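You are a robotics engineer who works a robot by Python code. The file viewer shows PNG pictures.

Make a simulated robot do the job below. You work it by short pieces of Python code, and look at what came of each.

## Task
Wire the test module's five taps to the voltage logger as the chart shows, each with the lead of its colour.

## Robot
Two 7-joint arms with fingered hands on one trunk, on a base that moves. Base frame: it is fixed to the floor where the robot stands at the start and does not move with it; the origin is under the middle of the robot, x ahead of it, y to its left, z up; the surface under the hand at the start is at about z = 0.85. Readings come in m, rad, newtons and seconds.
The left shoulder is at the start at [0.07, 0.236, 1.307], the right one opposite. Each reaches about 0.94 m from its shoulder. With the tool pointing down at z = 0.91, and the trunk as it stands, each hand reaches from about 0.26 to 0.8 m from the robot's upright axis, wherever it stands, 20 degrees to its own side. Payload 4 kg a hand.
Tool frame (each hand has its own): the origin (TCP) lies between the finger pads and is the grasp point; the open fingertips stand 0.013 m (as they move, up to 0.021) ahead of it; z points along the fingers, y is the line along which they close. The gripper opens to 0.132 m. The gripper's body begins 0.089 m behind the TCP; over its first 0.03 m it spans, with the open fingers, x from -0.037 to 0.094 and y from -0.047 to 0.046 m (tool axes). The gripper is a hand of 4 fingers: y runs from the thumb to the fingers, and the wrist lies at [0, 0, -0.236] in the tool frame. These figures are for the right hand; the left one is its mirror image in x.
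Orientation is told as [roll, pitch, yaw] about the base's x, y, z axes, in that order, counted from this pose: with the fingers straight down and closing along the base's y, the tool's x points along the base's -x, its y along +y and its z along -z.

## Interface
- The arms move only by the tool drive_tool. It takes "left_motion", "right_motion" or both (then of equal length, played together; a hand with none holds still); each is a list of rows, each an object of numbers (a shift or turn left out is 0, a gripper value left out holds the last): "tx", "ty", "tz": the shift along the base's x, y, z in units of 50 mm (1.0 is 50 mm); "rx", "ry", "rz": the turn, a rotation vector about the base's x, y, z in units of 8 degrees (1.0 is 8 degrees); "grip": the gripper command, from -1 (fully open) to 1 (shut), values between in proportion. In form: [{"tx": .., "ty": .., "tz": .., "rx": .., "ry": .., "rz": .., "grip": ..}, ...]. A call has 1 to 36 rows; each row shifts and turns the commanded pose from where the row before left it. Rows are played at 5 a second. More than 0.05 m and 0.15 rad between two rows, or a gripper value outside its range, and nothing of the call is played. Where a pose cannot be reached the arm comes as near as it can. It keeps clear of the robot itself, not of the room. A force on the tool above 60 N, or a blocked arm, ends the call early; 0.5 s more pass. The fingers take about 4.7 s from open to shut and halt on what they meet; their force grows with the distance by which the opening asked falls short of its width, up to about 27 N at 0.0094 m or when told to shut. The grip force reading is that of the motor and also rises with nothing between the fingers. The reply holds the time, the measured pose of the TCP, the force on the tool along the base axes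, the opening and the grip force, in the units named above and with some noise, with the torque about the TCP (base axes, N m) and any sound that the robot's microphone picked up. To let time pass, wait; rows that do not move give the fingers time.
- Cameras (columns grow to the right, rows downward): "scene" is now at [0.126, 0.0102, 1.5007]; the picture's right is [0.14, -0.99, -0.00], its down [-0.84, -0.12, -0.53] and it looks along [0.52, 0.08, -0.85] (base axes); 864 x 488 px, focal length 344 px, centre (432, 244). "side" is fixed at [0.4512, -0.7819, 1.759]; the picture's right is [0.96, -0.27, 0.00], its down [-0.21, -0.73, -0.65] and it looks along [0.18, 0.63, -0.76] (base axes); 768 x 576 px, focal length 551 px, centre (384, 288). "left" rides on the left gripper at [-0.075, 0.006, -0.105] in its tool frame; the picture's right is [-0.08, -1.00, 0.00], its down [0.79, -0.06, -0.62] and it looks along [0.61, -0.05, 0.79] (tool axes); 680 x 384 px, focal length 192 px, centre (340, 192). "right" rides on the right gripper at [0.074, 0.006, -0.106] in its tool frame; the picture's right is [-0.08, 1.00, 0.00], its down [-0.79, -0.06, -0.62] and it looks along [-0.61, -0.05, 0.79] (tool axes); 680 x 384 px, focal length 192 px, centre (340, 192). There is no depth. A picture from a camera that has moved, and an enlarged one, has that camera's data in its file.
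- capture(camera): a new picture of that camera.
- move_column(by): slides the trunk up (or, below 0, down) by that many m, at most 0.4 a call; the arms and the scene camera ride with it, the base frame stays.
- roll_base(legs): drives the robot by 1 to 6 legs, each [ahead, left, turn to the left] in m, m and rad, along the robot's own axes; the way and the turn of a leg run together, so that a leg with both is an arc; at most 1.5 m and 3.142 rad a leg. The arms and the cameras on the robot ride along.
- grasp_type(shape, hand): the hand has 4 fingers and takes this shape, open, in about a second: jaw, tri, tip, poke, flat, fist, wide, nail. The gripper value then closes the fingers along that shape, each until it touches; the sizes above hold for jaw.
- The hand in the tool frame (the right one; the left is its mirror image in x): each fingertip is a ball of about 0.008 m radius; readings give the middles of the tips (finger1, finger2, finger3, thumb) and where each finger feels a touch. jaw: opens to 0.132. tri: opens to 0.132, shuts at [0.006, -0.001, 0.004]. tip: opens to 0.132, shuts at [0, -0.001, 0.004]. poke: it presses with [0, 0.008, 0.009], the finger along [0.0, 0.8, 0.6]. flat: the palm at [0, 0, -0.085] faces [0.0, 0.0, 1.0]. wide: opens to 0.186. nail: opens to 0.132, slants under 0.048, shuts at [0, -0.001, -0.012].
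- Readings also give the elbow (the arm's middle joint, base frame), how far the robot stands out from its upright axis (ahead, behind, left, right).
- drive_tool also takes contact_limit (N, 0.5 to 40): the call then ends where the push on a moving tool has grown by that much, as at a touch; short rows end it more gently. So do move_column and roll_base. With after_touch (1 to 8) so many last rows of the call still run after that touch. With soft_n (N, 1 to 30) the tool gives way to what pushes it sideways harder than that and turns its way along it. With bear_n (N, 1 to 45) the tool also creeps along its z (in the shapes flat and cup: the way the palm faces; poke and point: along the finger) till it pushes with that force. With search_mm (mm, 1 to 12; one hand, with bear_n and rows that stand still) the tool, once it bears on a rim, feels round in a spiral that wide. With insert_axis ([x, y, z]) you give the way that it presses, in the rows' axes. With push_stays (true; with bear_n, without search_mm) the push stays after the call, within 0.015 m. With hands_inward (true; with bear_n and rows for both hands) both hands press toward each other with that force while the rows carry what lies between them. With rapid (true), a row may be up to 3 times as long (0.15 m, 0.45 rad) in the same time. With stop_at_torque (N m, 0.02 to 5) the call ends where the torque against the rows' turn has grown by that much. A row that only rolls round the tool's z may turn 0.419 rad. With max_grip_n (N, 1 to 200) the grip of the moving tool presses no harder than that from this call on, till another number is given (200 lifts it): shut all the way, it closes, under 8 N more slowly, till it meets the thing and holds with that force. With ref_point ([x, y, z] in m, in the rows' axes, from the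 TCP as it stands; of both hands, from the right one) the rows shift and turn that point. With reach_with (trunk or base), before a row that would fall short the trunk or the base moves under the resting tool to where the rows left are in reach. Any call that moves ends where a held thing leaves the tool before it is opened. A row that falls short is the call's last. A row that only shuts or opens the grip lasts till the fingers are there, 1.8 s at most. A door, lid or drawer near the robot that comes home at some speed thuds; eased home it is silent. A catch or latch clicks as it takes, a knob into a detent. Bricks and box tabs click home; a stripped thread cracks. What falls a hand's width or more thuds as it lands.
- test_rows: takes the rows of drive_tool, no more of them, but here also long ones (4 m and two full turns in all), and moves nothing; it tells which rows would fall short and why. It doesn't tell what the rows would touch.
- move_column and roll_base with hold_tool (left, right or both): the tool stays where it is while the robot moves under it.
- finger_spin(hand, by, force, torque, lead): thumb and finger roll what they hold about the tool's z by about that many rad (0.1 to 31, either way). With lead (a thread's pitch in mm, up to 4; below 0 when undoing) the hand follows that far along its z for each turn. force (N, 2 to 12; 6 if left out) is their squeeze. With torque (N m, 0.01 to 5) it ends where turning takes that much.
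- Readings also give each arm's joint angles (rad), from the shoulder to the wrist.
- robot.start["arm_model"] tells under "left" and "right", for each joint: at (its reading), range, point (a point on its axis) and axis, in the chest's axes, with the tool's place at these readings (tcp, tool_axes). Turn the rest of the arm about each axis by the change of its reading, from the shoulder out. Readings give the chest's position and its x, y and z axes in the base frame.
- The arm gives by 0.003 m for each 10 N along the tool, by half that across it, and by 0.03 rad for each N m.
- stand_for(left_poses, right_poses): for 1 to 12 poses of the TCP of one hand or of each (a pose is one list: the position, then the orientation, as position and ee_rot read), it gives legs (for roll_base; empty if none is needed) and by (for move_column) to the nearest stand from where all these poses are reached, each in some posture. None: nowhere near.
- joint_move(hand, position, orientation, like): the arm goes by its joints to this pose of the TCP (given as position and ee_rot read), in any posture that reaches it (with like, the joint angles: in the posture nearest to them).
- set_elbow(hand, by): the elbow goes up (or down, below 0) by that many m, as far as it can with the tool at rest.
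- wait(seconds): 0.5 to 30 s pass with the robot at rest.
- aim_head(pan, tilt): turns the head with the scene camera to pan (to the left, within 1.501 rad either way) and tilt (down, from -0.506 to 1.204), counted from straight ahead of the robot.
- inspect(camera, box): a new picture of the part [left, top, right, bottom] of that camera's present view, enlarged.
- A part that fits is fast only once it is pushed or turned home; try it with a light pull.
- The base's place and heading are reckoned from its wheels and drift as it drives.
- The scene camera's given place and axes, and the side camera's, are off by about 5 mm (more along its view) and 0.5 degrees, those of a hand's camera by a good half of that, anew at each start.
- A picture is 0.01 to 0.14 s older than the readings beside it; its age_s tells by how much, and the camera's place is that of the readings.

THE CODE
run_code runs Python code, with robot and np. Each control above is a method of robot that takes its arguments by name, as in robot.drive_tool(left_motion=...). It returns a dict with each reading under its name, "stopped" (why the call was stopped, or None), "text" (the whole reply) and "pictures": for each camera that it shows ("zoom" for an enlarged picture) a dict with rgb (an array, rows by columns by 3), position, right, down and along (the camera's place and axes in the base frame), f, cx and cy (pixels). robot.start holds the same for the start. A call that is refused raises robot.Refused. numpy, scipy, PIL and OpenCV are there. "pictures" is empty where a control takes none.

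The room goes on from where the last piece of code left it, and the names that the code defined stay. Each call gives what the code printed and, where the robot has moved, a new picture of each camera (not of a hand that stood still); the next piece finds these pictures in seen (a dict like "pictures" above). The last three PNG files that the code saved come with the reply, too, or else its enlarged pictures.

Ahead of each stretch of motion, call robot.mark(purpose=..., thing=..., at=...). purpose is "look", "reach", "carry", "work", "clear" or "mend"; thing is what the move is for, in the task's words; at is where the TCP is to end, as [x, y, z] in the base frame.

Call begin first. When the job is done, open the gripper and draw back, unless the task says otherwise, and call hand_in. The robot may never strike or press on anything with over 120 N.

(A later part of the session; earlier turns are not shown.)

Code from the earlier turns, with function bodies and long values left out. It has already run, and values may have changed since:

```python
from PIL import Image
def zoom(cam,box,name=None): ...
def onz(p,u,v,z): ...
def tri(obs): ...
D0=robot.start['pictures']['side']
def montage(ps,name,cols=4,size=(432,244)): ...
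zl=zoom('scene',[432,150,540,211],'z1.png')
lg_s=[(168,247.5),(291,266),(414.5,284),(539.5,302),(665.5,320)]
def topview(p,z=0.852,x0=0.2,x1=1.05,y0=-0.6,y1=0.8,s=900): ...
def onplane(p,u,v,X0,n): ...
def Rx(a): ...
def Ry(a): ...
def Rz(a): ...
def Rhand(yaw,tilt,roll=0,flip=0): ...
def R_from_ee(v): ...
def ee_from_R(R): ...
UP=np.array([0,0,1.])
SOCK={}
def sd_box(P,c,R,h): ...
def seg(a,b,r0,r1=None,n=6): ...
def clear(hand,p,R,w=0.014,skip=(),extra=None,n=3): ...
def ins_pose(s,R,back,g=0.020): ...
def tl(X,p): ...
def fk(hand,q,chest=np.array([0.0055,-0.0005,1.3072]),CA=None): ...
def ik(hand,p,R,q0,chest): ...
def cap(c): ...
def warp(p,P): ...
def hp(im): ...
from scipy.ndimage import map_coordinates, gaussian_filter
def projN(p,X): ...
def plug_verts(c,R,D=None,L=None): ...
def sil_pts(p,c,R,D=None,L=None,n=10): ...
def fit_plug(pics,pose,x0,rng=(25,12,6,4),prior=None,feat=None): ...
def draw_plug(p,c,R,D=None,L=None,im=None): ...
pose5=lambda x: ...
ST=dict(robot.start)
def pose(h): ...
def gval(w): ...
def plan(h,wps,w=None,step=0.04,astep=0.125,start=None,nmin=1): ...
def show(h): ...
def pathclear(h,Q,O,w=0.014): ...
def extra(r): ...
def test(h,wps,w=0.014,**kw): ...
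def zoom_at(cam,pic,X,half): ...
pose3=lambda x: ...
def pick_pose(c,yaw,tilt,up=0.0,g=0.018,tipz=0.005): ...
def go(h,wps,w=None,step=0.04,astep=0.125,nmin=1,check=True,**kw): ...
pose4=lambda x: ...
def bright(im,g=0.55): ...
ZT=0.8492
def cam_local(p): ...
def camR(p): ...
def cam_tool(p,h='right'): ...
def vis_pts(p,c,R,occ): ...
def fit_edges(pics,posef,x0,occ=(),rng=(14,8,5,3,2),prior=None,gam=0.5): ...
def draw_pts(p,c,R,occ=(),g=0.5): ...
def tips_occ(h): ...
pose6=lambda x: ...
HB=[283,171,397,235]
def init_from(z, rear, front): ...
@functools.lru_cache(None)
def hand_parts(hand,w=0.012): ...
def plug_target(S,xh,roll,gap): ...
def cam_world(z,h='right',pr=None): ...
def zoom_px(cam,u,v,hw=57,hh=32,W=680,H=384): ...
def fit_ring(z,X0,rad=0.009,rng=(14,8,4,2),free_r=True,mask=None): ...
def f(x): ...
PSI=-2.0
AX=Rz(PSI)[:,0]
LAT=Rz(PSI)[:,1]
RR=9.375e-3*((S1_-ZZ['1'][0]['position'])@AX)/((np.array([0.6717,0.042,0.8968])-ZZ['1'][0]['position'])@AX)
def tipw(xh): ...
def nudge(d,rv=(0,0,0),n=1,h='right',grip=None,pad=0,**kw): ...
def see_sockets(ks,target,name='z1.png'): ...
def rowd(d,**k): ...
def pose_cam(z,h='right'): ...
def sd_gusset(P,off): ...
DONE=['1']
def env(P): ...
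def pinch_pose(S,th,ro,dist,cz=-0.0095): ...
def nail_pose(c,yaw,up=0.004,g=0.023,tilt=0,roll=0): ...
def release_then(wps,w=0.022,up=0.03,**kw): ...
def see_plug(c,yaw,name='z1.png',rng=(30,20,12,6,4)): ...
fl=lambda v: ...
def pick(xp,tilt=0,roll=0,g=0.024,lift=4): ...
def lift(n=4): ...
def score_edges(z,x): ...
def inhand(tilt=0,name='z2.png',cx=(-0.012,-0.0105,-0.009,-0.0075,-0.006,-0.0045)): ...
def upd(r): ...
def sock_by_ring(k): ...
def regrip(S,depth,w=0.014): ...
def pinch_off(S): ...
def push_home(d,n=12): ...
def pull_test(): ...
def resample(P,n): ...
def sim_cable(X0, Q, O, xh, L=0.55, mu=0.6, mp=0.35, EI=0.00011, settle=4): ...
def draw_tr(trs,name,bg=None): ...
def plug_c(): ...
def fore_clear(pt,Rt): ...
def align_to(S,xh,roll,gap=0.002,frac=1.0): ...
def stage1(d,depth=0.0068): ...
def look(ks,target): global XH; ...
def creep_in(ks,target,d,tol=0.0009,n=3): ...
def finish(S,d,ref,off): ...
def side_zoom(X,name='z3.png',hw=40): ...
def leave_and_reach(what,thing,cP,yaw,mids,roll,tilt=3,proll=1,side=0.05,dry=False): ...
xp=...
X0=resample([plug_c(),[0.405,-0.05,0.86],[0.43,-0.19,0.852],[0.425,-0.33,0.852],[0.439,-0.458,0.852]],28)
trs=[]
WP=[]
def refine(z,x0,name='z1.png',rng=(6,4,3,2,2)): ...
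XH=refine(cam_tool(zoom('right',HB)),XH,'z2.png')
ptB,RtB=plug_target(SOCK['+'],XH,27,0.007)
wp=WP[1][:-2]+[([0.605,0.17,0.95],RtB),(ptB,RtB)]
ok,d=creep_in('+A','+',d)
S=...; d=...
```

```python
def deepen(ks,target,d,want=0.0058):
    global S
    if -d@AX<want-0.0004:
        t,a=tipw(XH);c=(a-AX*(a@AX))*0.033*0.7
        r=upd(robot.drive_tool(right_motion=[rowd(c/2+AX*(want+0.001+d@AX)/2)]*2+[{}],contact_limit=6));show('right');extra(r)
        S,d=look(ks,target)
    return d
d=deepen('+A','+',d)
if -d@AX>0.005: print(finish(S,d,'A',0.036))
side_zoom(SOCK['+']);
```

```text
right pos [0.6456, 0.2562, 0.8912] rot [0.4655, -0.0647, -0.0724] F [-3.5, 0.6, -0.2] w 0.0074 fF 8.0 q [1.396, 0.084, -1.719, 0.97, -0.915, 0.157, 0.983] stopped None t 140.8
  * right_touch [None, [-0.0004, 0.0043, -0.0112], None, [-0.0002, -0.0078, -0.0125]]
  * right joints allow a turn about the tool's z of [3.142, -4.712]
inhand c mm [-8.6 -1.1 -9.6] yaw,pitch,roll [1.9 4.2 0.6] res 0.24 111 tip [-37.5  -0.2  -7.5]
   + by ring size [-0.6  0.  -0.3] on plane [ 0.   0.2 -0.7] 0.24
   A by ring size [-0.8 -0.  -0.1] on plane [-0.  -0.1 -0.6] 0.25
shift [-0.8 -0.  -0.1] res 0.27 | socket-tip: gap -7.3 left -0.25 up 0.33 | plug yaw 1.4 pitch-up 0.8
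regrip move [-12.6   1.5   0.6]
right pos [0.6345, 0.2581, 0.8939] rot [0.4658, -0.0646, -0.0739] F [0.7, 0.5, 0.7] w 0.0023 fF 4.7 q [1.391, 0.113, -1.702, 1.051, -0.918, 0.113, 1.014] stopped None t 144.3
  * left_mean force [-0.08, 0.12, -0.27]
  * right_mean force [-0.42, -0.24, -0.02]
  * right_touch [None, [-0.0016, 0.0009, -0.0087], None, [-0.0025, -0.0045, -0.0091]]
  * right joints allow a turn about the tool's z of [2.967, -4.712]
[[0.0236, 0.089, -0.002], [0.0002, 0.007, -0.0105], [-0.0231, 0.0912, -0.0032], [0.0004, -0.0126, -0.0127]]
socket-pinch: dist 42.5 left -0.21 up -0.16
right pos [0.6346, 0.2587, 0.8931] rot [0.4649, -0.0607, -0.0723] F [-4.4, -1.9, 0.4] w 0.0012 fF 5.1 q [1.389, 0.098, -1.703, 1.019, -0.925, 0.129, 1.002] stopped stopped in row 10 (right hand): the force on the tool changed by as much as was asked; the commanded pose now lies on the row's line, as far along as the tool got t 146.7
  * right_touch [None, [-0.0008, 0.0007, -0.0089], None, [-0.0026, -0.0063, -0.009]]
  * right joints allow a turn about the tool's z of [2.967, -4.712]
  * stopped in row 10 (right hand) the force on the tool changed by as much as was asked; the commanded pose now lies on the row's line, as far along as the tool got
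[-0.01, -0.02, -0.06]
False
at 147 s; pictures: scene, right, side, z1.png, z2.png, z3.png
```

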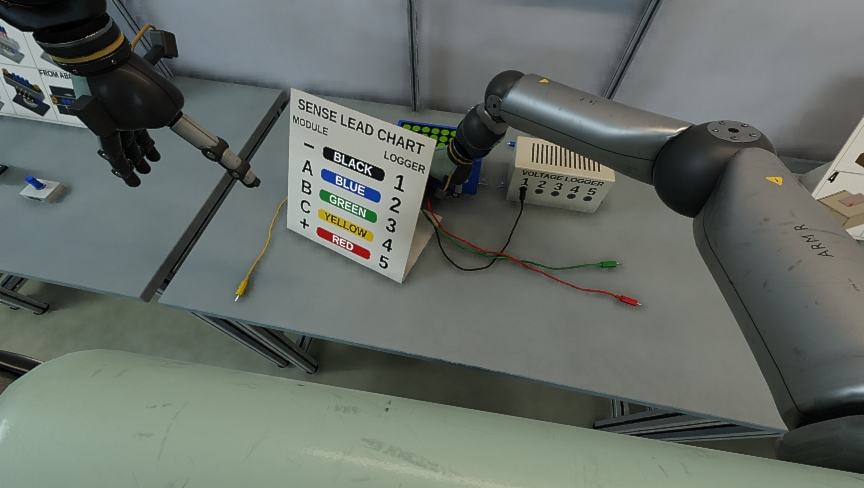

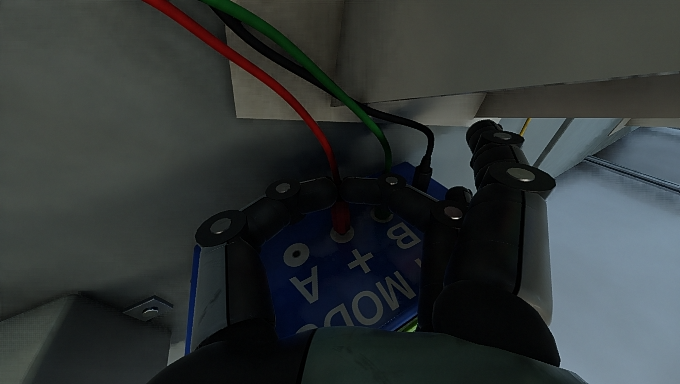

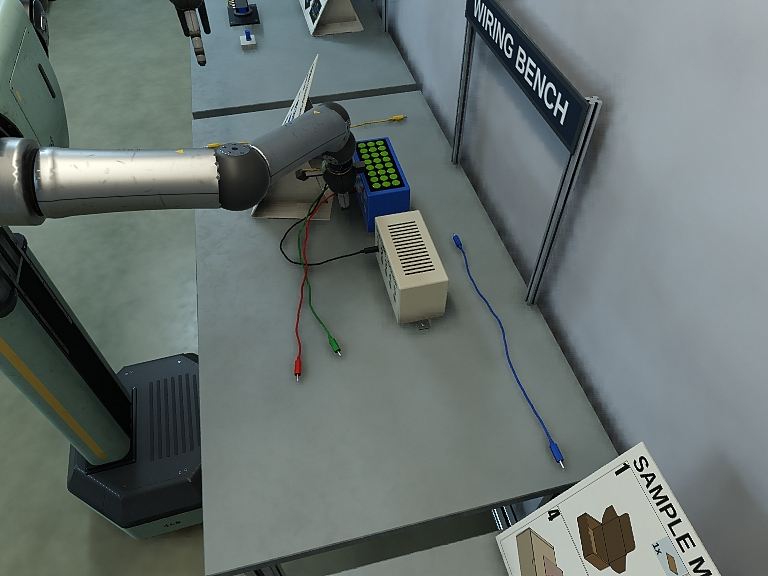

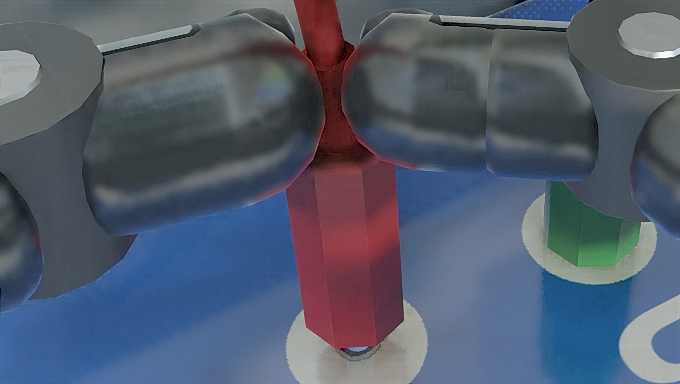

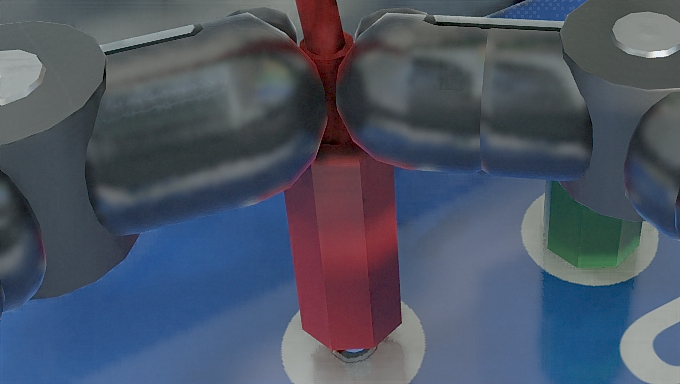

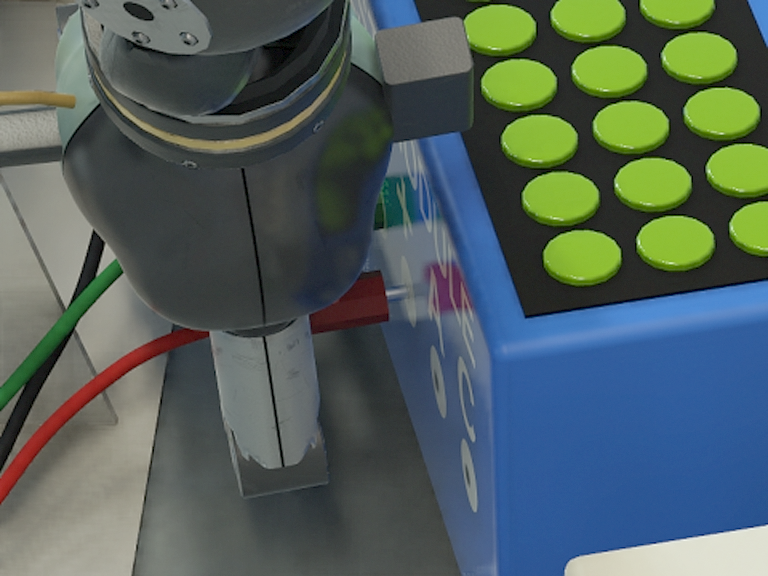

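```python
def cant(S,depth0=0.007,name='z2.png'):
    z=cam_world(zoom('right',[283,178,397,242]));p,R=pose('right');occ=[(*(p+R@np.array(s[:3])),s[3]) for s in tips_occ('right')]
    roll=np.degrees(np.arctan2(R[2,1],R[:,1]@LAT));best=[]
    def pf(x):
        Rp=Rz(PSI+x[1])@Ry(-x[2])@Rx(x[3]);return S+LAT*x[4]+UP*x[5]-Rp[:,0]*(0.029-x[0]),Rp
    im=gaussian_filter(np.sqrt(z['rgb'].astype(float)),(1.5,1.5,0))
    for p0 in(0,3,6):
        x,res,n=fit_edges([z],pf,[depth0,0,p0,roll,0,0],occ,rng=(14,10,6,4,2,2),prior=lambda x:np.repeat(x[4:]/0.0005,5))
        c,Rp=pf(x);P,T=vis_pts(z,c,Rp,occ);U=projN(z,P@Rp.T+c);t=projN(z,(P+T*1e-3)@Rp.T+c)-U;t/=np.linalg.norm(t,axis=1)[:,None];N=np.stack([t[:,1],-t[:,0]],1)
        s=lambda Q:np.stack([map_coordinates(im[...,k],[Q[:,1]-.5,Q[:,0]-.5],order=1,mode='nearest') for k in range(3)],-1)
        best.append((np.sqrt(np.linalg.norm(s(U+N)-s(U-N),axis=1)).mean(),x));print('   ',round(best[-1][0],3),(x*[1e3,1,1,1,1e3,1e3]).round(1))
    x=max(best,key=lambda b:b[0])[1];c,Rp=pf(x);Image.fromarray(draw_pts(z,c,Rp,occ)).save(name)
    a=Rp[:,0];print('rear in tool',(R.T@(c-a*0.021-p)*1e3).round(1));return x[0],(a-AX*(a@AX))*(0.05-x[0])
Sm=sock_by_ring('A')+LAT*0.036;pinch_off(Sm)
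dep,corr=cant(Sm);print(dep,corr)
```

```text
socket-pinch: dist 40.8 left -0.66 up 1.00
    1.227 [ 7.3 -2.8  3.6 25.6  0.1  0.4]
    1.227 [ 7.4 -2.8  3.5 25.6  0.1  0.4]
    1.218 [ 7.4 -1.9  1.6 25.4  0.2 -0. ]
rear in tool [ 1.9 -1.7 -8.2]
0.007352537827197535 [-0.0001 -0.002   0.0026]
at 147 s; pictures: z2.png
```

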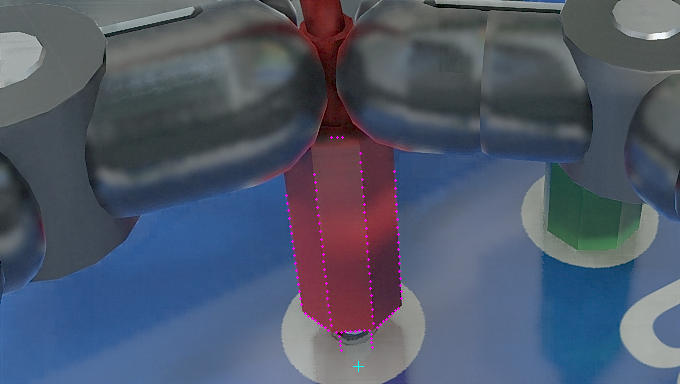

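```python
r=upd(robot.drive_tool(right_motion=[rowd(corr/2-AX*0.001)]*2));show('right');extra(r)
Sm=sock_by_ring('A')+LAT*0.036;d2=pinch_off(Sm)
dep,corr=cant(Sm,name='z1.png');print(dep,corr)
if np.linalg.norm(corr)<0.0018:
    r=push_home(corr,n=int(round((d2@AX-0.0345+0.006)/0.00125)))
    if r.get('heard') and 'right_mean force' in r: pull_test()
    z=cam_tool(zoom('right',[283,175,397,239]));Image.fromarray(bright(z['rgb'],0.5)).save('z2.png')
side_zoom(SOCK['+']);
```

```text
right pos [0.6351, 0.2577, 0.8958] rot [0.4748, -0.0655, -0.072] F [-1.3, -0.8, -0.4] w 0.0007 fF 5.1 q [1.391, 0.119, -1.695, 1.051, -0.92, 0.117, 1.005] stopped None t 147.5
  * right_touch [None, [-0.0004, 0.0008, -0.0091], None, [-0.0026, -0.0053, -0.0094]]
  * right joints allow a turn about the tool's z of [2.967, -4.712]
socket-pinch: dist 41.0 left 0.62 up -2.90
    1.186 [ 7.5 -0.8 -1.  24.4  0.1  0.5]
    1.195 [ 7.6 -0.1 -2.6 24.4  0.2  0.1]
    1.195 [ 7.6 -0.2 -2.5 24.3  0.2  0.1]
rear in tool [ 1.4 -1.7 -8.9]
0.007628113897128009 [-0.     -0.0001 -0.0019]
at 148 s; pictures: scene, right, side, z1.png, z3.png
```

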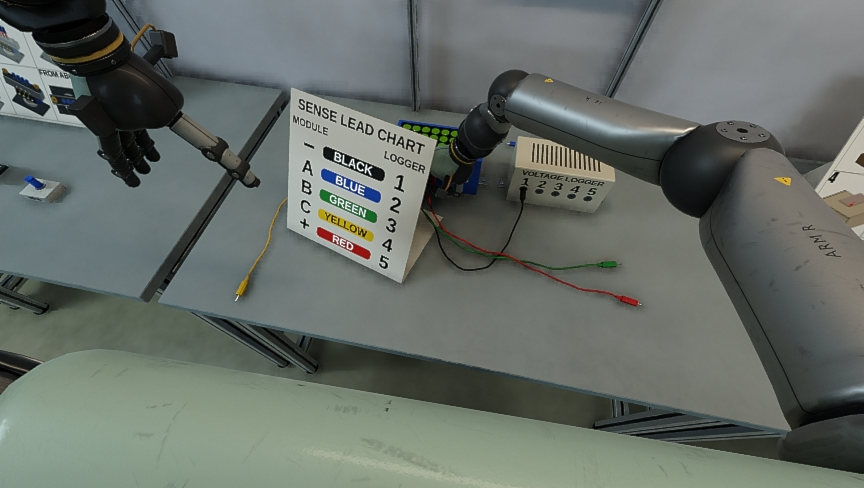

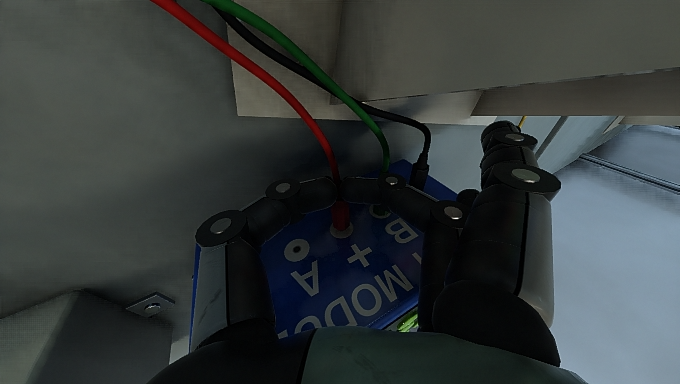

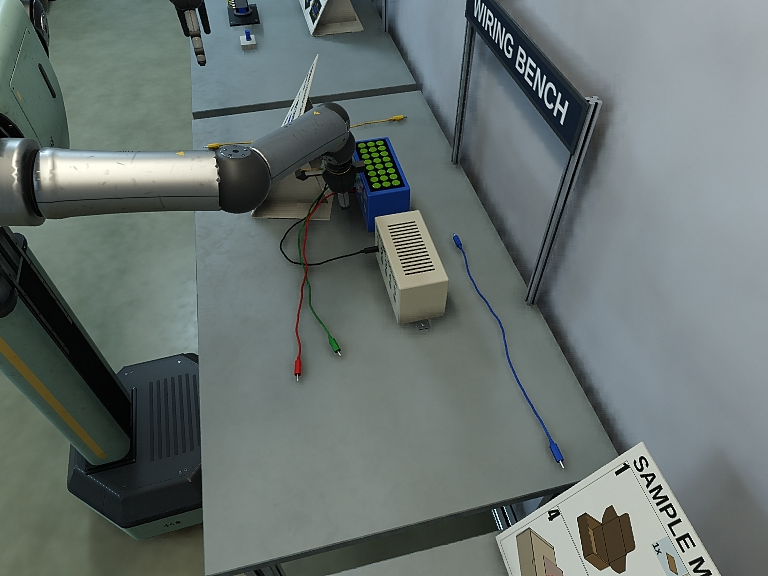

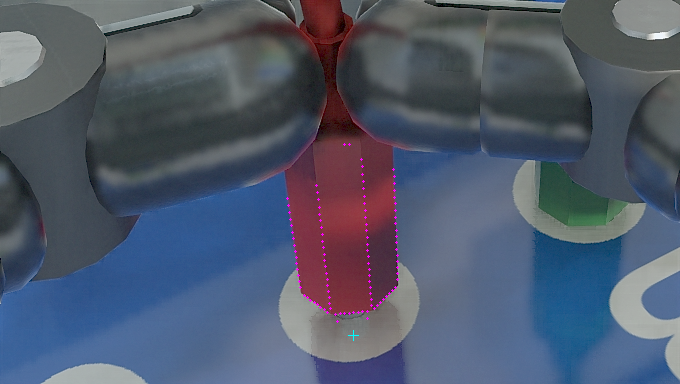

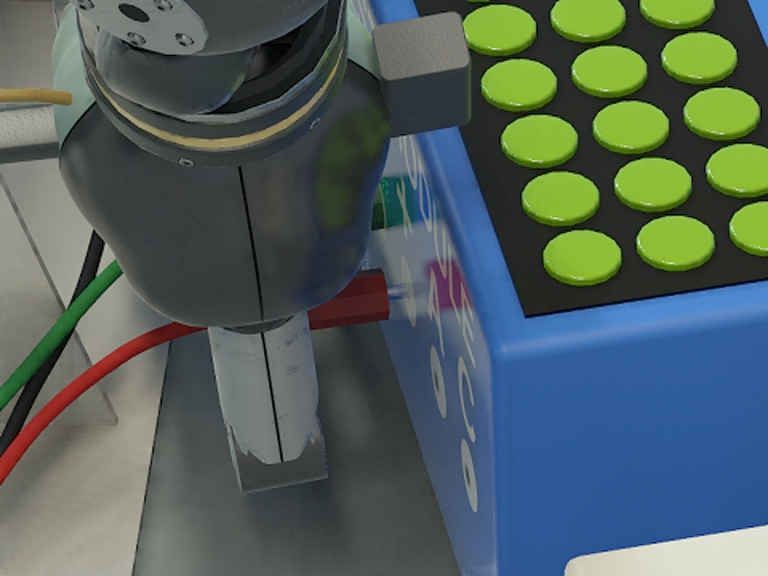

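```python
r=push_home(corr*0.5,n=10)
if r.get('heard') and 'right_mean force' in r: pull_test()
z=cam_tool(zoom('right',[283,175,397,239]));Image.fromarray(bright(z['rgb'],0.5)).save('z2.png')
side_zoom(SOCK['+']);
```

```text
right pos [0.6417, 0.2552, 0.8931] rot [0.4732, -0.0612, -0.0699] F [-10.2, -1.2, 0.0] w 0.0008 fF 4.8 q [1.391, 0.096, -1.702, 0.99, -0.92, 0.15, 0.979] stopped None t 150.1
  * left_mean force [0.53, -0.22, 0.13]
  * right_mean force [-10.57, -0.34, 0.57]
  * right_touch [None, [-0.002, 0.0018, -0.008], None, [-0.0049, -0.0058, -0.007]]
  * right joints allow a turn about the tool's z of [3.142, -4.712]
  * heard snap
[-0.01, -0.06, -0.07]
right pos [0.6403, 0.2566, 0.8952] rot [0.473, -0.0641, -0.071] F [3.0, -1.6, 0.1] w 0.0002 fF 7.6 q [1.391, 0.11, -1.695, 1.025, -0.922, 0.129, 0.991] stopped None t 152.0
  * left_mean force [-0.18, -0.11, -0.21]
  * right_mean force [1.98, -0.41, 0.21]
  * right_touch [None, [-0.0027, 0.0005, -0.0061], None, [-0.0017, -0.004, -0.007]]
  * right joints allow a turn about the tool's z of [3.142, -4.712]
at 152 s; pictures: scene, right, side, z2.png, z3.png
```

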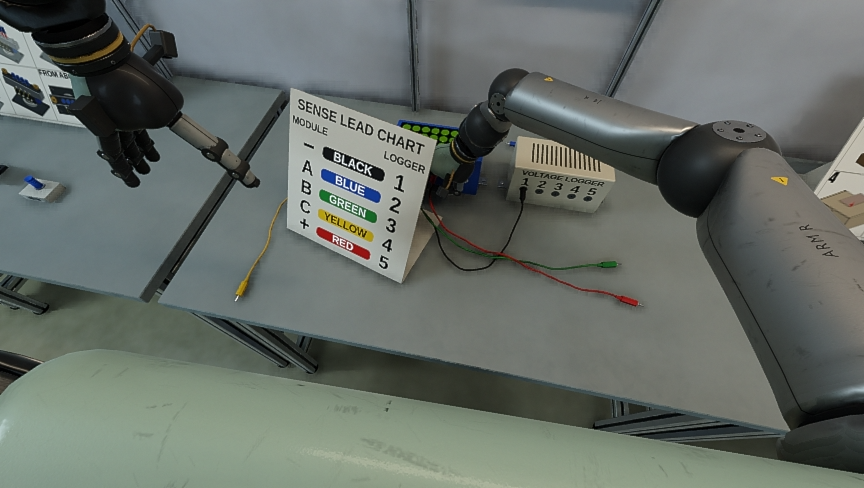

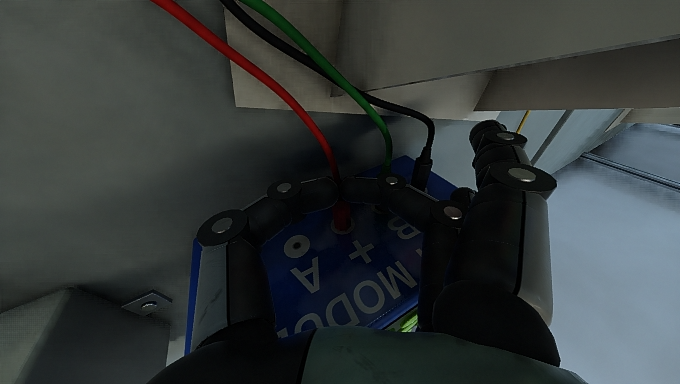

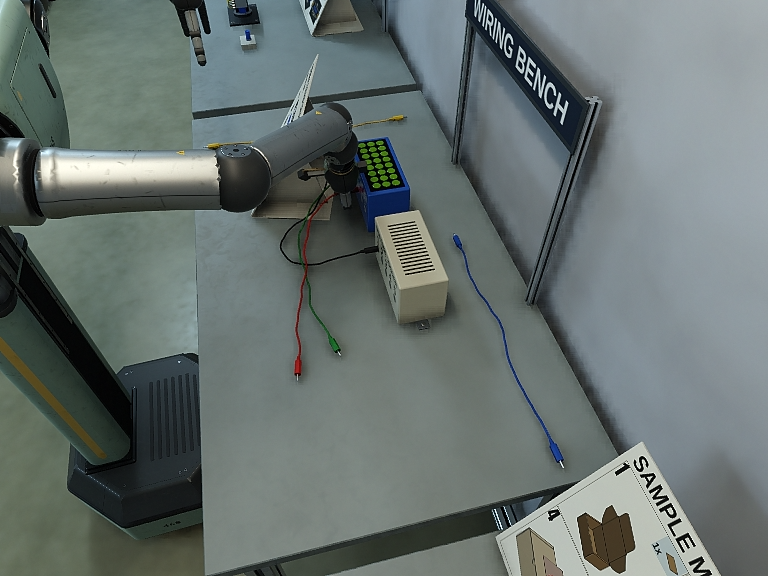

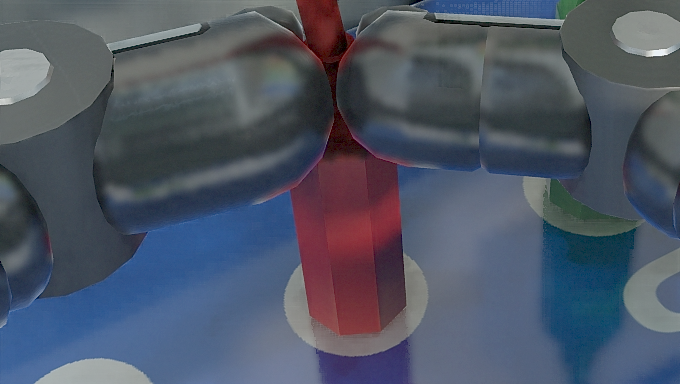

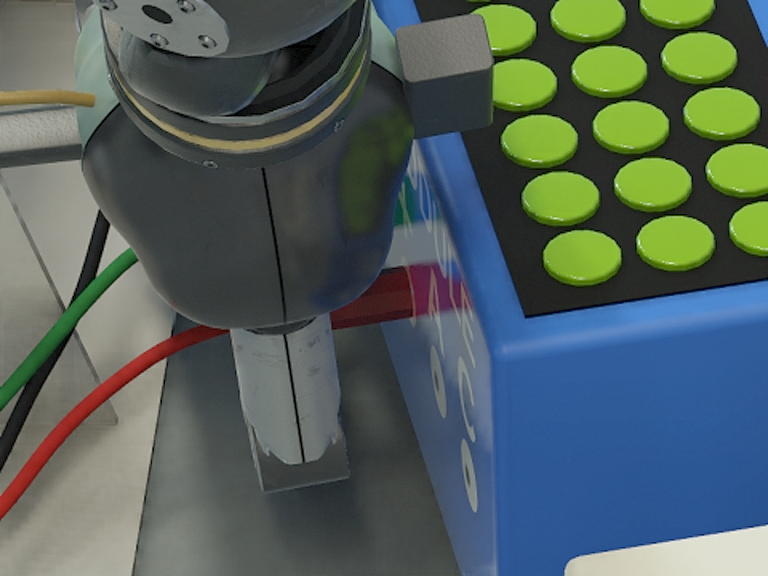

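```python
DONE.append('+')
ps={'blue':nail_pose([0.846,-0.474],-92.5,0,tilt=3,roll=1),'blueup':nail_pose([0.846,-0.474],-92.5,0.06,tilt=3,roll=1),'2':plug_target(SOCK['2'],XH,27,0),'A':plug_target(SOCK['A'],XH,27,0),'green':nail_pose([0.527,-0.16],-80,0,tilt=3),'b2':nail_pose([0.66,-0.3],0,0,tilt=3)}
qn=np.array(ST['right_joint angles'])
for ch in [(0.2,0.05),(0.22,0.0),(0.25,0.1),(0.25,0.05),(0.3,0.1),(0.18,-0.05)]:
    print(ch)
    for k,(p,R) in ps.items():
        chest=np.array([0.0045+ch[0],ch[1],1.3072]);qq=qn.copy();qq[6]=np.clip(0.9-ee_from_R(R)[2],-2.9,2.9)
        q,err=ik('right',np.array(p),R,qq,chest);print('  %7s err %.3f'%(k,err),q.round(2),fk('right',q,chest)[2][3].round(2))
print(robot.stand_for(right_poses=[fl(p)+fl(ee_from_R(R)) for p,R in ps.values()])['text'])
print(ST['stands out'],ST['left_position'],ST['left_elbow'])
print('column front',onz(D0,136,432,0.3),onz(D0,130,515,0.3))
```

```text
(0.2, 0.05)
     blue err 0.000 [ 1.48  0.51 -2.48  0.53 -0.88  0.67  1.94] [ 0.58 -0.34  1.25]
   blueup err 0.000 [ 1.6   0.58 -2.35  0.63 -1.08  0.56  1.81] [ 0.57 -0.36  1.3 ]
        2 err 0.000 [ 1.32  0.74 -1.74  2.06 -0.87 -0.25  1.25] [ 0.54 -0.4   1.23]
        A err 0.000 [ 1.3   0.13 -1.68  1.67 -0.95 -0.33  1.47] [ 0.6  -0.2   1.21]
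    green err 0.000 [ 1.45  0.74 -2.03  2.27 -1.25 -0.42  2.89] [ 0.54 -0.4   1.26]
       b2 err 0.000 [ 1.45  1.09 -1.9   1.88 -1.12 -0.22  0.75] [ 0.45 -0.48  1.27]
(0.22, 0.0)
     blue err 0.000 [ 1.5   0.66 -2.11  0.83 -1.08  0.28  1.89] [ 0.58 -0.43  1.27]
   blueup err 0.000 [ 1.61  0.72 -2.06  0.93 -1.2   0.24  1.88] [ 0.57 -0.44  1.3 ]
        2 err 0.000 [ 1.31  0.6  -1.74  2.07 -0.89 -0.34  1.37] [ 0.58 -0.41  1.22]
        A err 0.000 [ 1.28 -0.01 -1.68  1.58 -0.97 -0.36  1.52] [ 0.62 -0.2   1.21]
    green err 0.073 [ 1.22  0.65 -1.77  2.26 -1.46 -0.47  2.99] [ 0.56 -0.42  1.2 ]
       b2 err 0.000 [ 1.44  1.02 -1.92  1.98 -1.14 -0.28  0.92] [ 0.49 -0.52  1.27]
(0.25, 0.1)
     blue err 0.000 [ 1.5   0.74 -2.24  0.7  -1.    0.43  1.74] [ 0.59 -0.35  1.27]
   blueup err 0.000 [ 1.62  0.81 -2.17  0.8  -1.16  0.35  1.69] [ 0.58 -0.37  1.3 ]
        2 err 0.000 [ 1.31  0.93 -1.79  2.24 -0.83 -0.3   1.19] [ 0.54 -0.4   1.24]
        A err 0.000 [ 1.29  0.27 -1.72  1.93 -0.95 -0.42  1.55] [ 0.65 -0.2   1.21]
    green err 0.000 [ 1.42  0.95 -2.08  2.41 -1.24 -0.54  2.8 ] [ 0.54 -0.4   1.26]
       b2 err 0.000 [ 1.39  1.3  -1.87  1.97 -1.11 -0.25  0.62] [ 0.44 -0.46  1.28]
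(0.25, 0.05)
     blue err 0.000 [ 1.51  0.78 -2.11  0.9  -1.07  0.26  1.82] [ 0.58 -0.41  1.27]
   blueup err 0.000 [ 1.62  0.84 -2.06  0.99 -1.2   0.21  1.8 ] [ 0.57 -0.43  1.31]
        2 err 0.000 [ 1.3   0.77 -1.77  2.21 -0.85 -0.36  1.31] [ 0.58 -0.41  1.23]
        A err 0.000 [ 1.28  0.13 -1.7   1.81 -0.97 -0.42  1.58] [ 0.65 -0.2   1.2 ]
    green err 0.011 [ 1.2   0.8  -1.82  2.38 -1.46 -0.55  2.99] [ 0.56 -0.41  1.21]
       b2 err 0.000 [ 1.41  1.19 -1.89  2.04 -1.13 -0.3   0.79] [ 0.47 -0.5   1.27]
(0.3, 0.1)
     blue err 0.000 [ 1.52  0.97 -2.08  1.03 -1.06  0.19  1.75] [ 0.59 -0.41  1.28]
   blueup err 0.000 [ 1.62  1.03 -2.01  1.1  -1.22  0.14  1.72] [ 0.57 -0.42  1.3 ]
        2 err 0.000 [ 1.28  0.97 -1.83  2.38 -0.81 -0.41  1.22] [ 0.58 -0.41  1.24]
        A err 0.000 [ 1.27  0.25 -1.75  2.05 -0.98 -0.53  1.67] [ 0.7  -0.19  1.2 ]
    green err 0.023 [ 1.06  1.02 -1.77  2.5  -1.46 -0.67  2.89] [ 0.55 -0.42  1.2 ]
       b2 err 0.000 [ 1.33  1.41 -1.85  2.11 -1.09 -0.32  0.63] [ 0.45 -0.47  1.28]
(0.18, -0.05)
     blue err 0.000 [ 1.48  0.44 -2.25  0.62 -1.04  0.45  1.96] [ 0.57 -0.41  1.26]
   blueup err 0.000 [ 1.59  0.51 -2.14  0.74 -1.19  0.36  1.92] [ 0.57 -0.43  1.3 ]
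        2 err 0.000 [ 1.31  0.44 -1.7   1.87 -0.91 -0.28  1.37] [ 0.57 -0.4   1.22]
        A err 0.000 [ 1.29 -0.17 -1.67  1.28 -0.95 -0.25  1.41] [ 0.57 -0.2   1.21]
    green err 0.060 [ 1.26  0.48 -1.75  2.08 -1.46 -0.39  2.99] [ 0.55 -0.42  1.2 ]
       b2 err 0.000 [ 1.46  0.83 -1.91  1.86 -1.15 -0.23  1.  ] [ 0.5  -0.52  1.27]
legs: [[0.3, -0.15, 0.0]]
by: 0.0
[0.68, 0.288, 0.613, 0.317] [0.3825, 0.5225, 1.1694] [0.136, 0.6833, 1.4817]
column front [-0.0341  0.0979  0.3   ] [-0.0469 -0.1381  0.3   ]
at 152 s; pictures: scene, side
```

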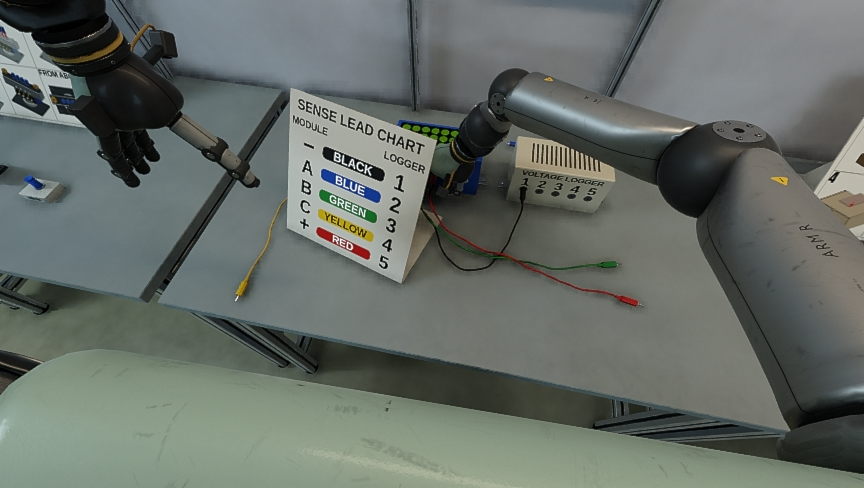

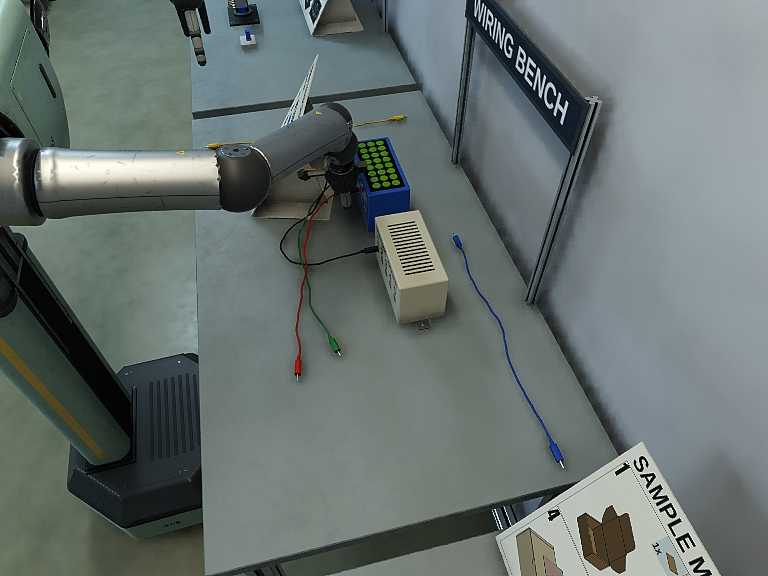

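```python
cP=np.array([0.845,-0.474]);pp,Rp=nail_pose(cP,-92.5,up=0.05,tilt=3,roll=1)
mv=np.array([0.216,-0.09,0])
p,R=pose('right');zr=Rz(PSI)@Rx(27)@UP
wpo=[(p+zr*0.02-AX*0.002,R),(p+zr*0.03-AX*0.008-LAT*0.05+UP*0.012,R),([0.575,0.02,1.0],Rhand(-20,5,18)),([0.59,-0.25,0.98],Rhand(-75,3,3)),(pp-mv,Rp)]
rows,Q,O=plan('right',wpo,step=0.04);cl=[clear('right',q,o,0.02)[0] for q,o in zip(Q,O)];print(len(rows),cl[:4],min(cl[1:]),clear('right',pp,Rp,0.02))
t=robot.test_rows(right_motion=rows)['text'];assert 'every row is in reach' in t,t
robot.mark(purpose='clear',thing='red plug in module tap +',at=fl(wpo[1][0]))
r=upd(robot.drive_tool(right_motion=[{'grip':gval(0.021)}]))
robot.mark(purpose='reach',thing='blue lead, first plug',at=fl(nail_pose(cP,-92.5,up=0)[0]))
r=upd(robot.drive_tool(right_motion=rows));show('right');extra(r)
hd=ST['robot x, y, heading'][2];leg=Rz(-np.degrees(hd))@mv
r=upd(robot.roll_base(legs=[[float(leg[0]),float(leg[1]),0.0]]));show('right');show('left');extra(r);print(ST['robot x, y, heading'])
```

```text
21 [(2.0, 'thumb', 'plug+'), (6.1, 'spare', 'module'), (9.8, 'spare', 'module'), (18.6, 'spare', 'module')] (6.1, 'spare', 'module') [(27.5, 'spare', 'wall'), (40.3, 'spare', 'table'), (48.9, 'thumb', 'table')]
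right pos [0.6317, -0.3784, 0.8944] rot [0.0153, -0.0563, -1.6148] F [-0.2, 0.0, -0.3] w 0.0212 fF 0.0 q [1.564, 0.702, -2.126, 0.688, -1.175, 0.361, 1.7] stopped None t 158.8
  * right joints allow a turn about the tool's z of [1.745, -4.887]
right pos [0.853, -0.4578, 0.8938] rot [0.0142, -0.055, -1.6091] F [-0.1, -0.4, -0.3] w 0.0212 fF 0.1 q [1.564, 0.703, -2.126, 0.691, -1.175, 0.36, 1.702] stopped None t 161.2
left pos [0.5997, 0.4369, 1.1699] rot [0.001, 0.004, 0.017] F [-0.4, -0.3, -0.5] w 0.1319 fF 0.1 q [2.89, 1.047, -2.56, 2.215, -1.466, 0.569, -2.248] stopped None t 161.2
[0.2168, 0.0693, 0.013]
at 161 s; pictures: scene, right, left, side
```

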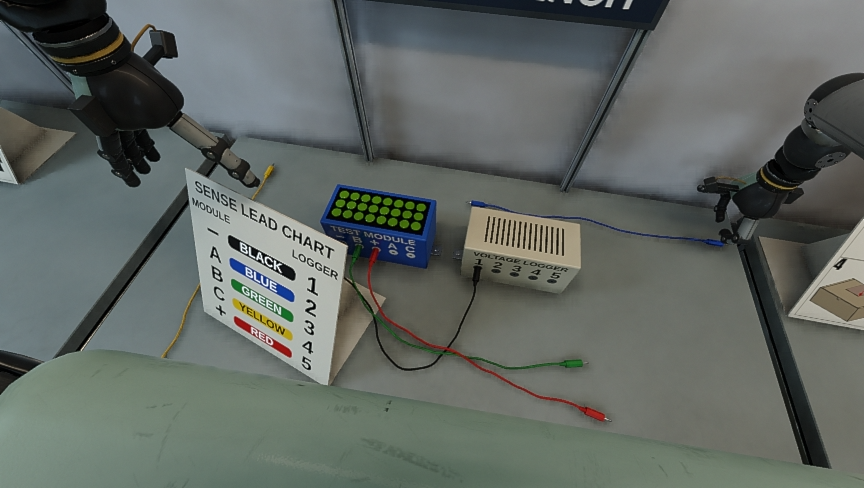

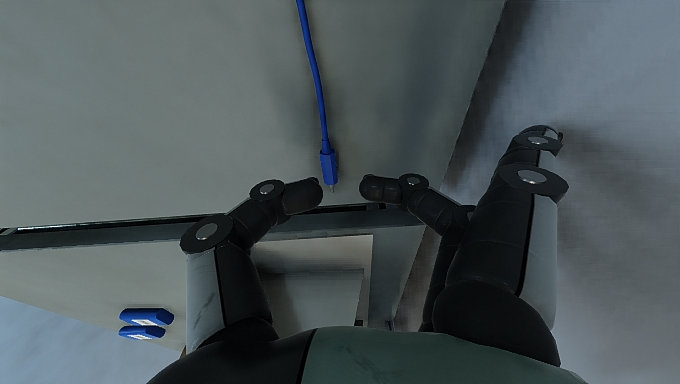

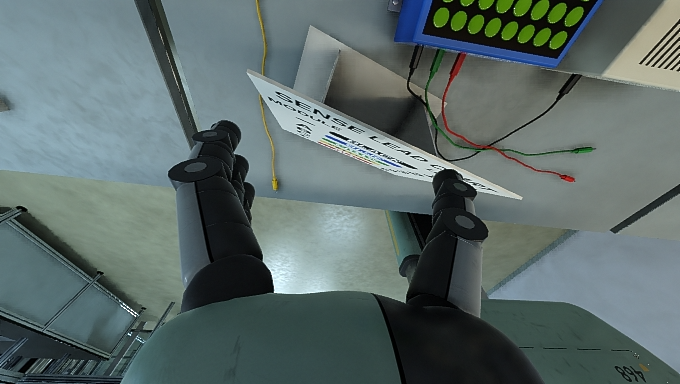

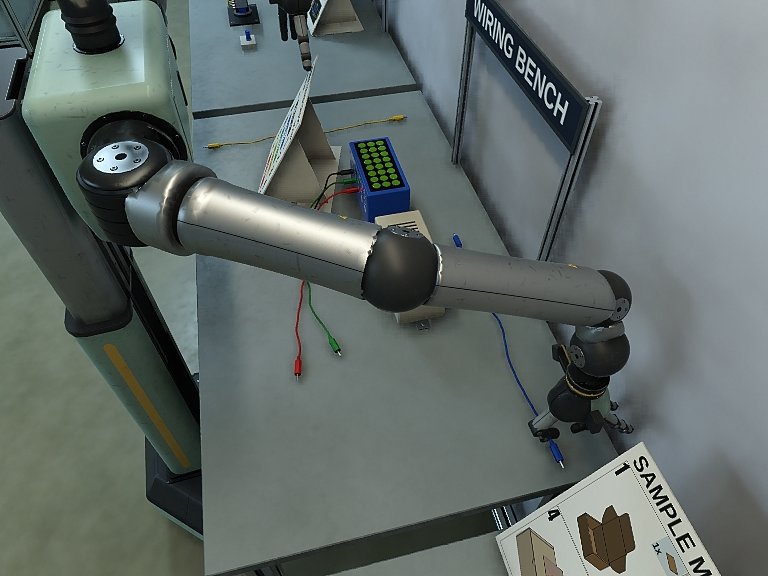

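```python
upd({});show('right')
Sn=cap('scene')
for k in '35C':
    z=zoom_at('scene',Sn,SOCK[k],40);X,rr,res,out=fit_ring(z,SOCK[k],RR,rng=(40,25,14,8,4,2),free_r=False);print(k,((X-SOCK[k])*1e3).round(1),res)
for k,uv in zip('135',[lg_s[0],lg_s[2],lg_s[4]]): print(' before',k,((onplane(zl,*uv,SOCK[k],AX)-SOCK[k])*1e3).round(1))
c0=onz(cam_world(cap('right')),329,167,ZT+0.006);print(c0)
xp=see_plug(c0,-92.5)
assert np.linalg.norm(xp[:2]-c0[:2])<0.004
r=pick(xp,tilt=3,roll=1,g=0.0255)
robot.mark(purpose='carry',thing='blue lead to logger 2',at=[0.626,0.012,0.892])
r=lift()
XH=inhand(3)
```

```text
right pos [0.853, -0.4578, 0.8938] rot [0.0142, -0.055, -1.6091] F [-0.1, -0.4, -0.3] w 0.0212 fF 0.1 q [1.564, 0.703, -2.126, 0.691, -1.175, 0.36, 1.702] stopped None t 161.2
3 [0.1 2.3 8.6] 0.39000924797729547
5 [0.1 3.2 6.7] 0.46557947793898674
C [-0.1 -2.7 12.4] 0.4666439808394726
 before 1 [-0.1 -2.1  7.9]
 before 3 [-0.  -1.1  6.4]
 before 5 [-0.  -0.3  5.4]
[ 0.8421 -0.4707  0.8552]
plug [  0.8422  -0.4709 -92.1394] 0.53 free z [  0.8423  -0.4704   0.8559 -92.2   ] 0.5
  * right joints allow a turn about the tool's z of [1.745, -4.887]
right pos [0.8443, -0.4613, 0.8496] rot [0.0158, -0.0565, -1.6114] F [0.0, 0.1, 0.8] w 0.0212 fF 0.1 q [1.466, 0.695, -2.103, 0.651, -1.1, 0.353, 1.705] stopped None t 162.9
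  err mm [ 0.4 -0.2  0.5] deg [-0.23  0.11 -0.14]
right pos [0.8433, -0.4625, 0.8477] rot [0.0178, -0.0583, -1.6109] F [-0.3, -1.0, 5.0] w 0.0216 fF 0.1 q [1.457, 0.689, -2.105, 0.639, -1.094, 0.358, 1.703] stopped None t 164.1
[None, [0.0051, 0.0133, -0.0035], None, [0.0024, -0.0181, -0.0045]]
right pos [0.8476, -0.4618, 0.8502] rot [0.0308, -0.0588, -1.6091] F [2.9, -0.1, 4.2] w 0.0087 fF 5.1 q [1.463, 0.709, -2.089, 0.668, -1.084, 0.333, 1.71] stopped None t 166.0
[[0.0237, 0.0962, -0.0004], [0.0004, 0.0053, -0.0113], [-0.0226, 0.0916, 0.0022], [-0.0001, -0.0073, -0.0117]] [[0.0226, 0.0963, -0.0068], [0.0005, 0.0106, -0.0112], [-0.0227, 0.0928, -0.0037], [0.0, -0.015, -0.0133]]
right pos [0.8443, -0.4613, 0.8767] rot [0.02, -0.0523, -1.6092] F [-0.2, 0.2, -0.3] w 0.0087 fF 5.1 q [1.525, 0.735, -2.08, 0.716, -1.155, 0.321, 1.695] stopped None t 167.3
[None, [-0.0002, 0.0041, -0.0115], None, [0.0008, -0.0071, -0.0122]] [[0.0229, 0.0906, -0.0029], [0.0005, 0.0106, -0.0112], [-0.0235, 0.0888, -0.0014], [0.0, -0.015, -0.0133]]
[np.float64(1.315), np.float64(1.315), np.float64(1.314), np.float64(0.876), np.float64(0.872), np.float64(0.692)]
inhand c mm [-9.6 -1.5 -9.1] yaw,pitch,roll [ 0.3  4.2 -0.9] res 0.26 108 tip [-38.5  -1.3  -6.9]
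at 167 s; pictures: scene, right, side, z1.png, z2.png
```

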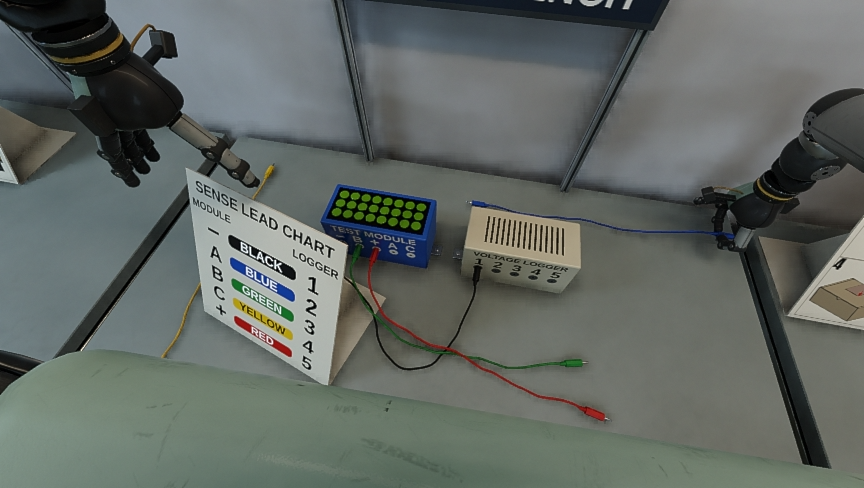

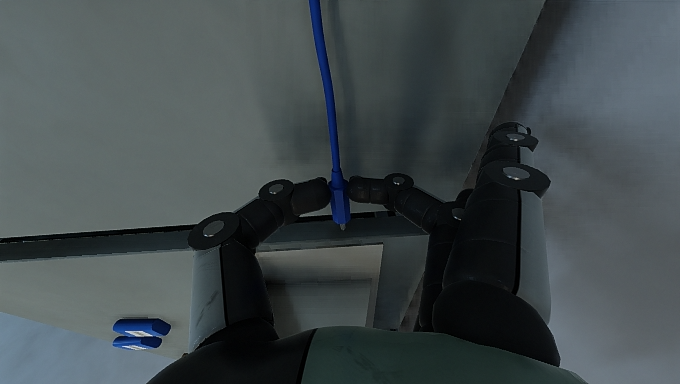

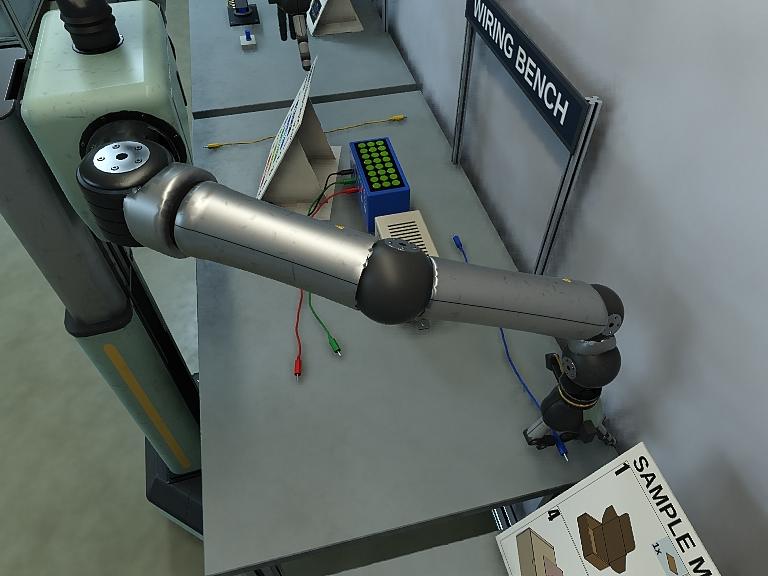

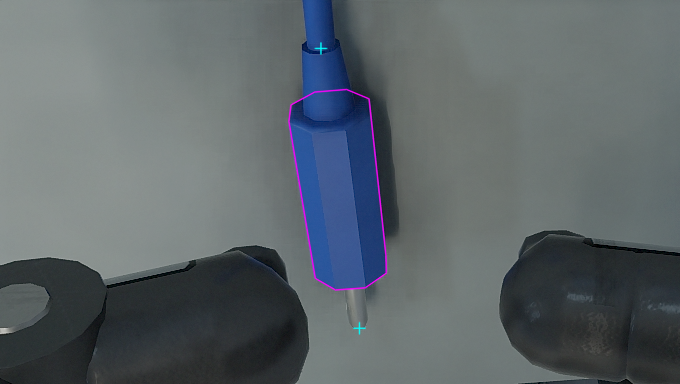

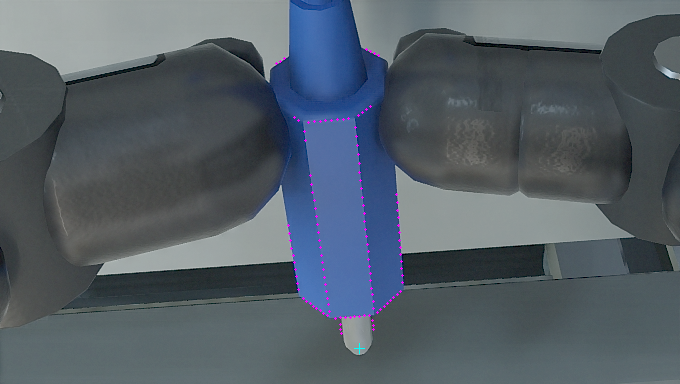

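```python
X0=resample([plug_c(),[0.845,-0.32,0.86],[0.865,-0.18,0.852],[0.857,-0.06,0.852],[0.867,0.067,0.852]],28)
pt2,Rt2=plug_target(SOCK['2']+[-0.002,0.003,0],XH,26,0.011);pt2=pt2+UP*0.002
trs=[];WP=[]
for mid in ([([0.70,-0.52,1.10],Rhand(-85,20,25)),([0.60,-0.47,1.27],Rhand(-45,45,35)),([0.58,-0.22,1.15],Rhand(-5,30,30))],
            [([0.72,-0.50,1.12],Rhand(-80,25,25)),([0.66,-0.42,1.31],Rhand(-40,55,30)),([0.60,-0.2,1.15],Rhand(-5,30,30))],
            [([0.66,-0.54,1.05],Rhand(-90,15,22)),([0.53,-0.52,1.20],Rhand(-50,40,35)),([0.56,-0.25,1.12],Rhand(-5,30,30))]):
    wp=mid+[(pt2+[-0.012,-0.04,0.05],Rt2),(pt2,Rt2)];rows,Q,O=plan('right',wp,step=0.045,astep=0.14);WP.append(wp)
    print(len(rows),pathclear('right',Q,O,0.012),robot.test_rows(right_motion=rows[:36])['text'][:120])
    trs.append(sim_cable(X0,Q,O,XH,mp=0.25,EI=1.5e-4))
draw_tr(trs,'z1.png',bg=cap('scene'))
```

```text
31 ((12.3, 'finger', 'plug1'), 31) right hand would fall short: row 17, 18, 19, 20, 21, 22, 23, 24, 25, 26, 27, 28, 29, 30, 31 (row 17: joint 4, 5 at its e
free plug [ 0.756 -0.275  0.852] yaw 48
31 ((12.3, 'finger', 'plug1'), 31) right hand would fall short: row 8, 9, 10, 11, 12, 13, 14, 15, 16 (row 8: joint 3, 5 at its end (1 is at the shoulder); 
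free plug [ 0.774 -0.253  0.852] yaw 46
31 ((12.3, 'finger', 'plug1'), 31) right hand would fall short: row 18, 19, 20, 21, 22, 23, 24, 25, 26, 27, 28, 29, 30, 31 (row 18: joint 4 at its end (1 i
free plug [ 0.743 -0.274  0.852] yaw 46
at 167 s; pictures: scene, side, z1.png
```

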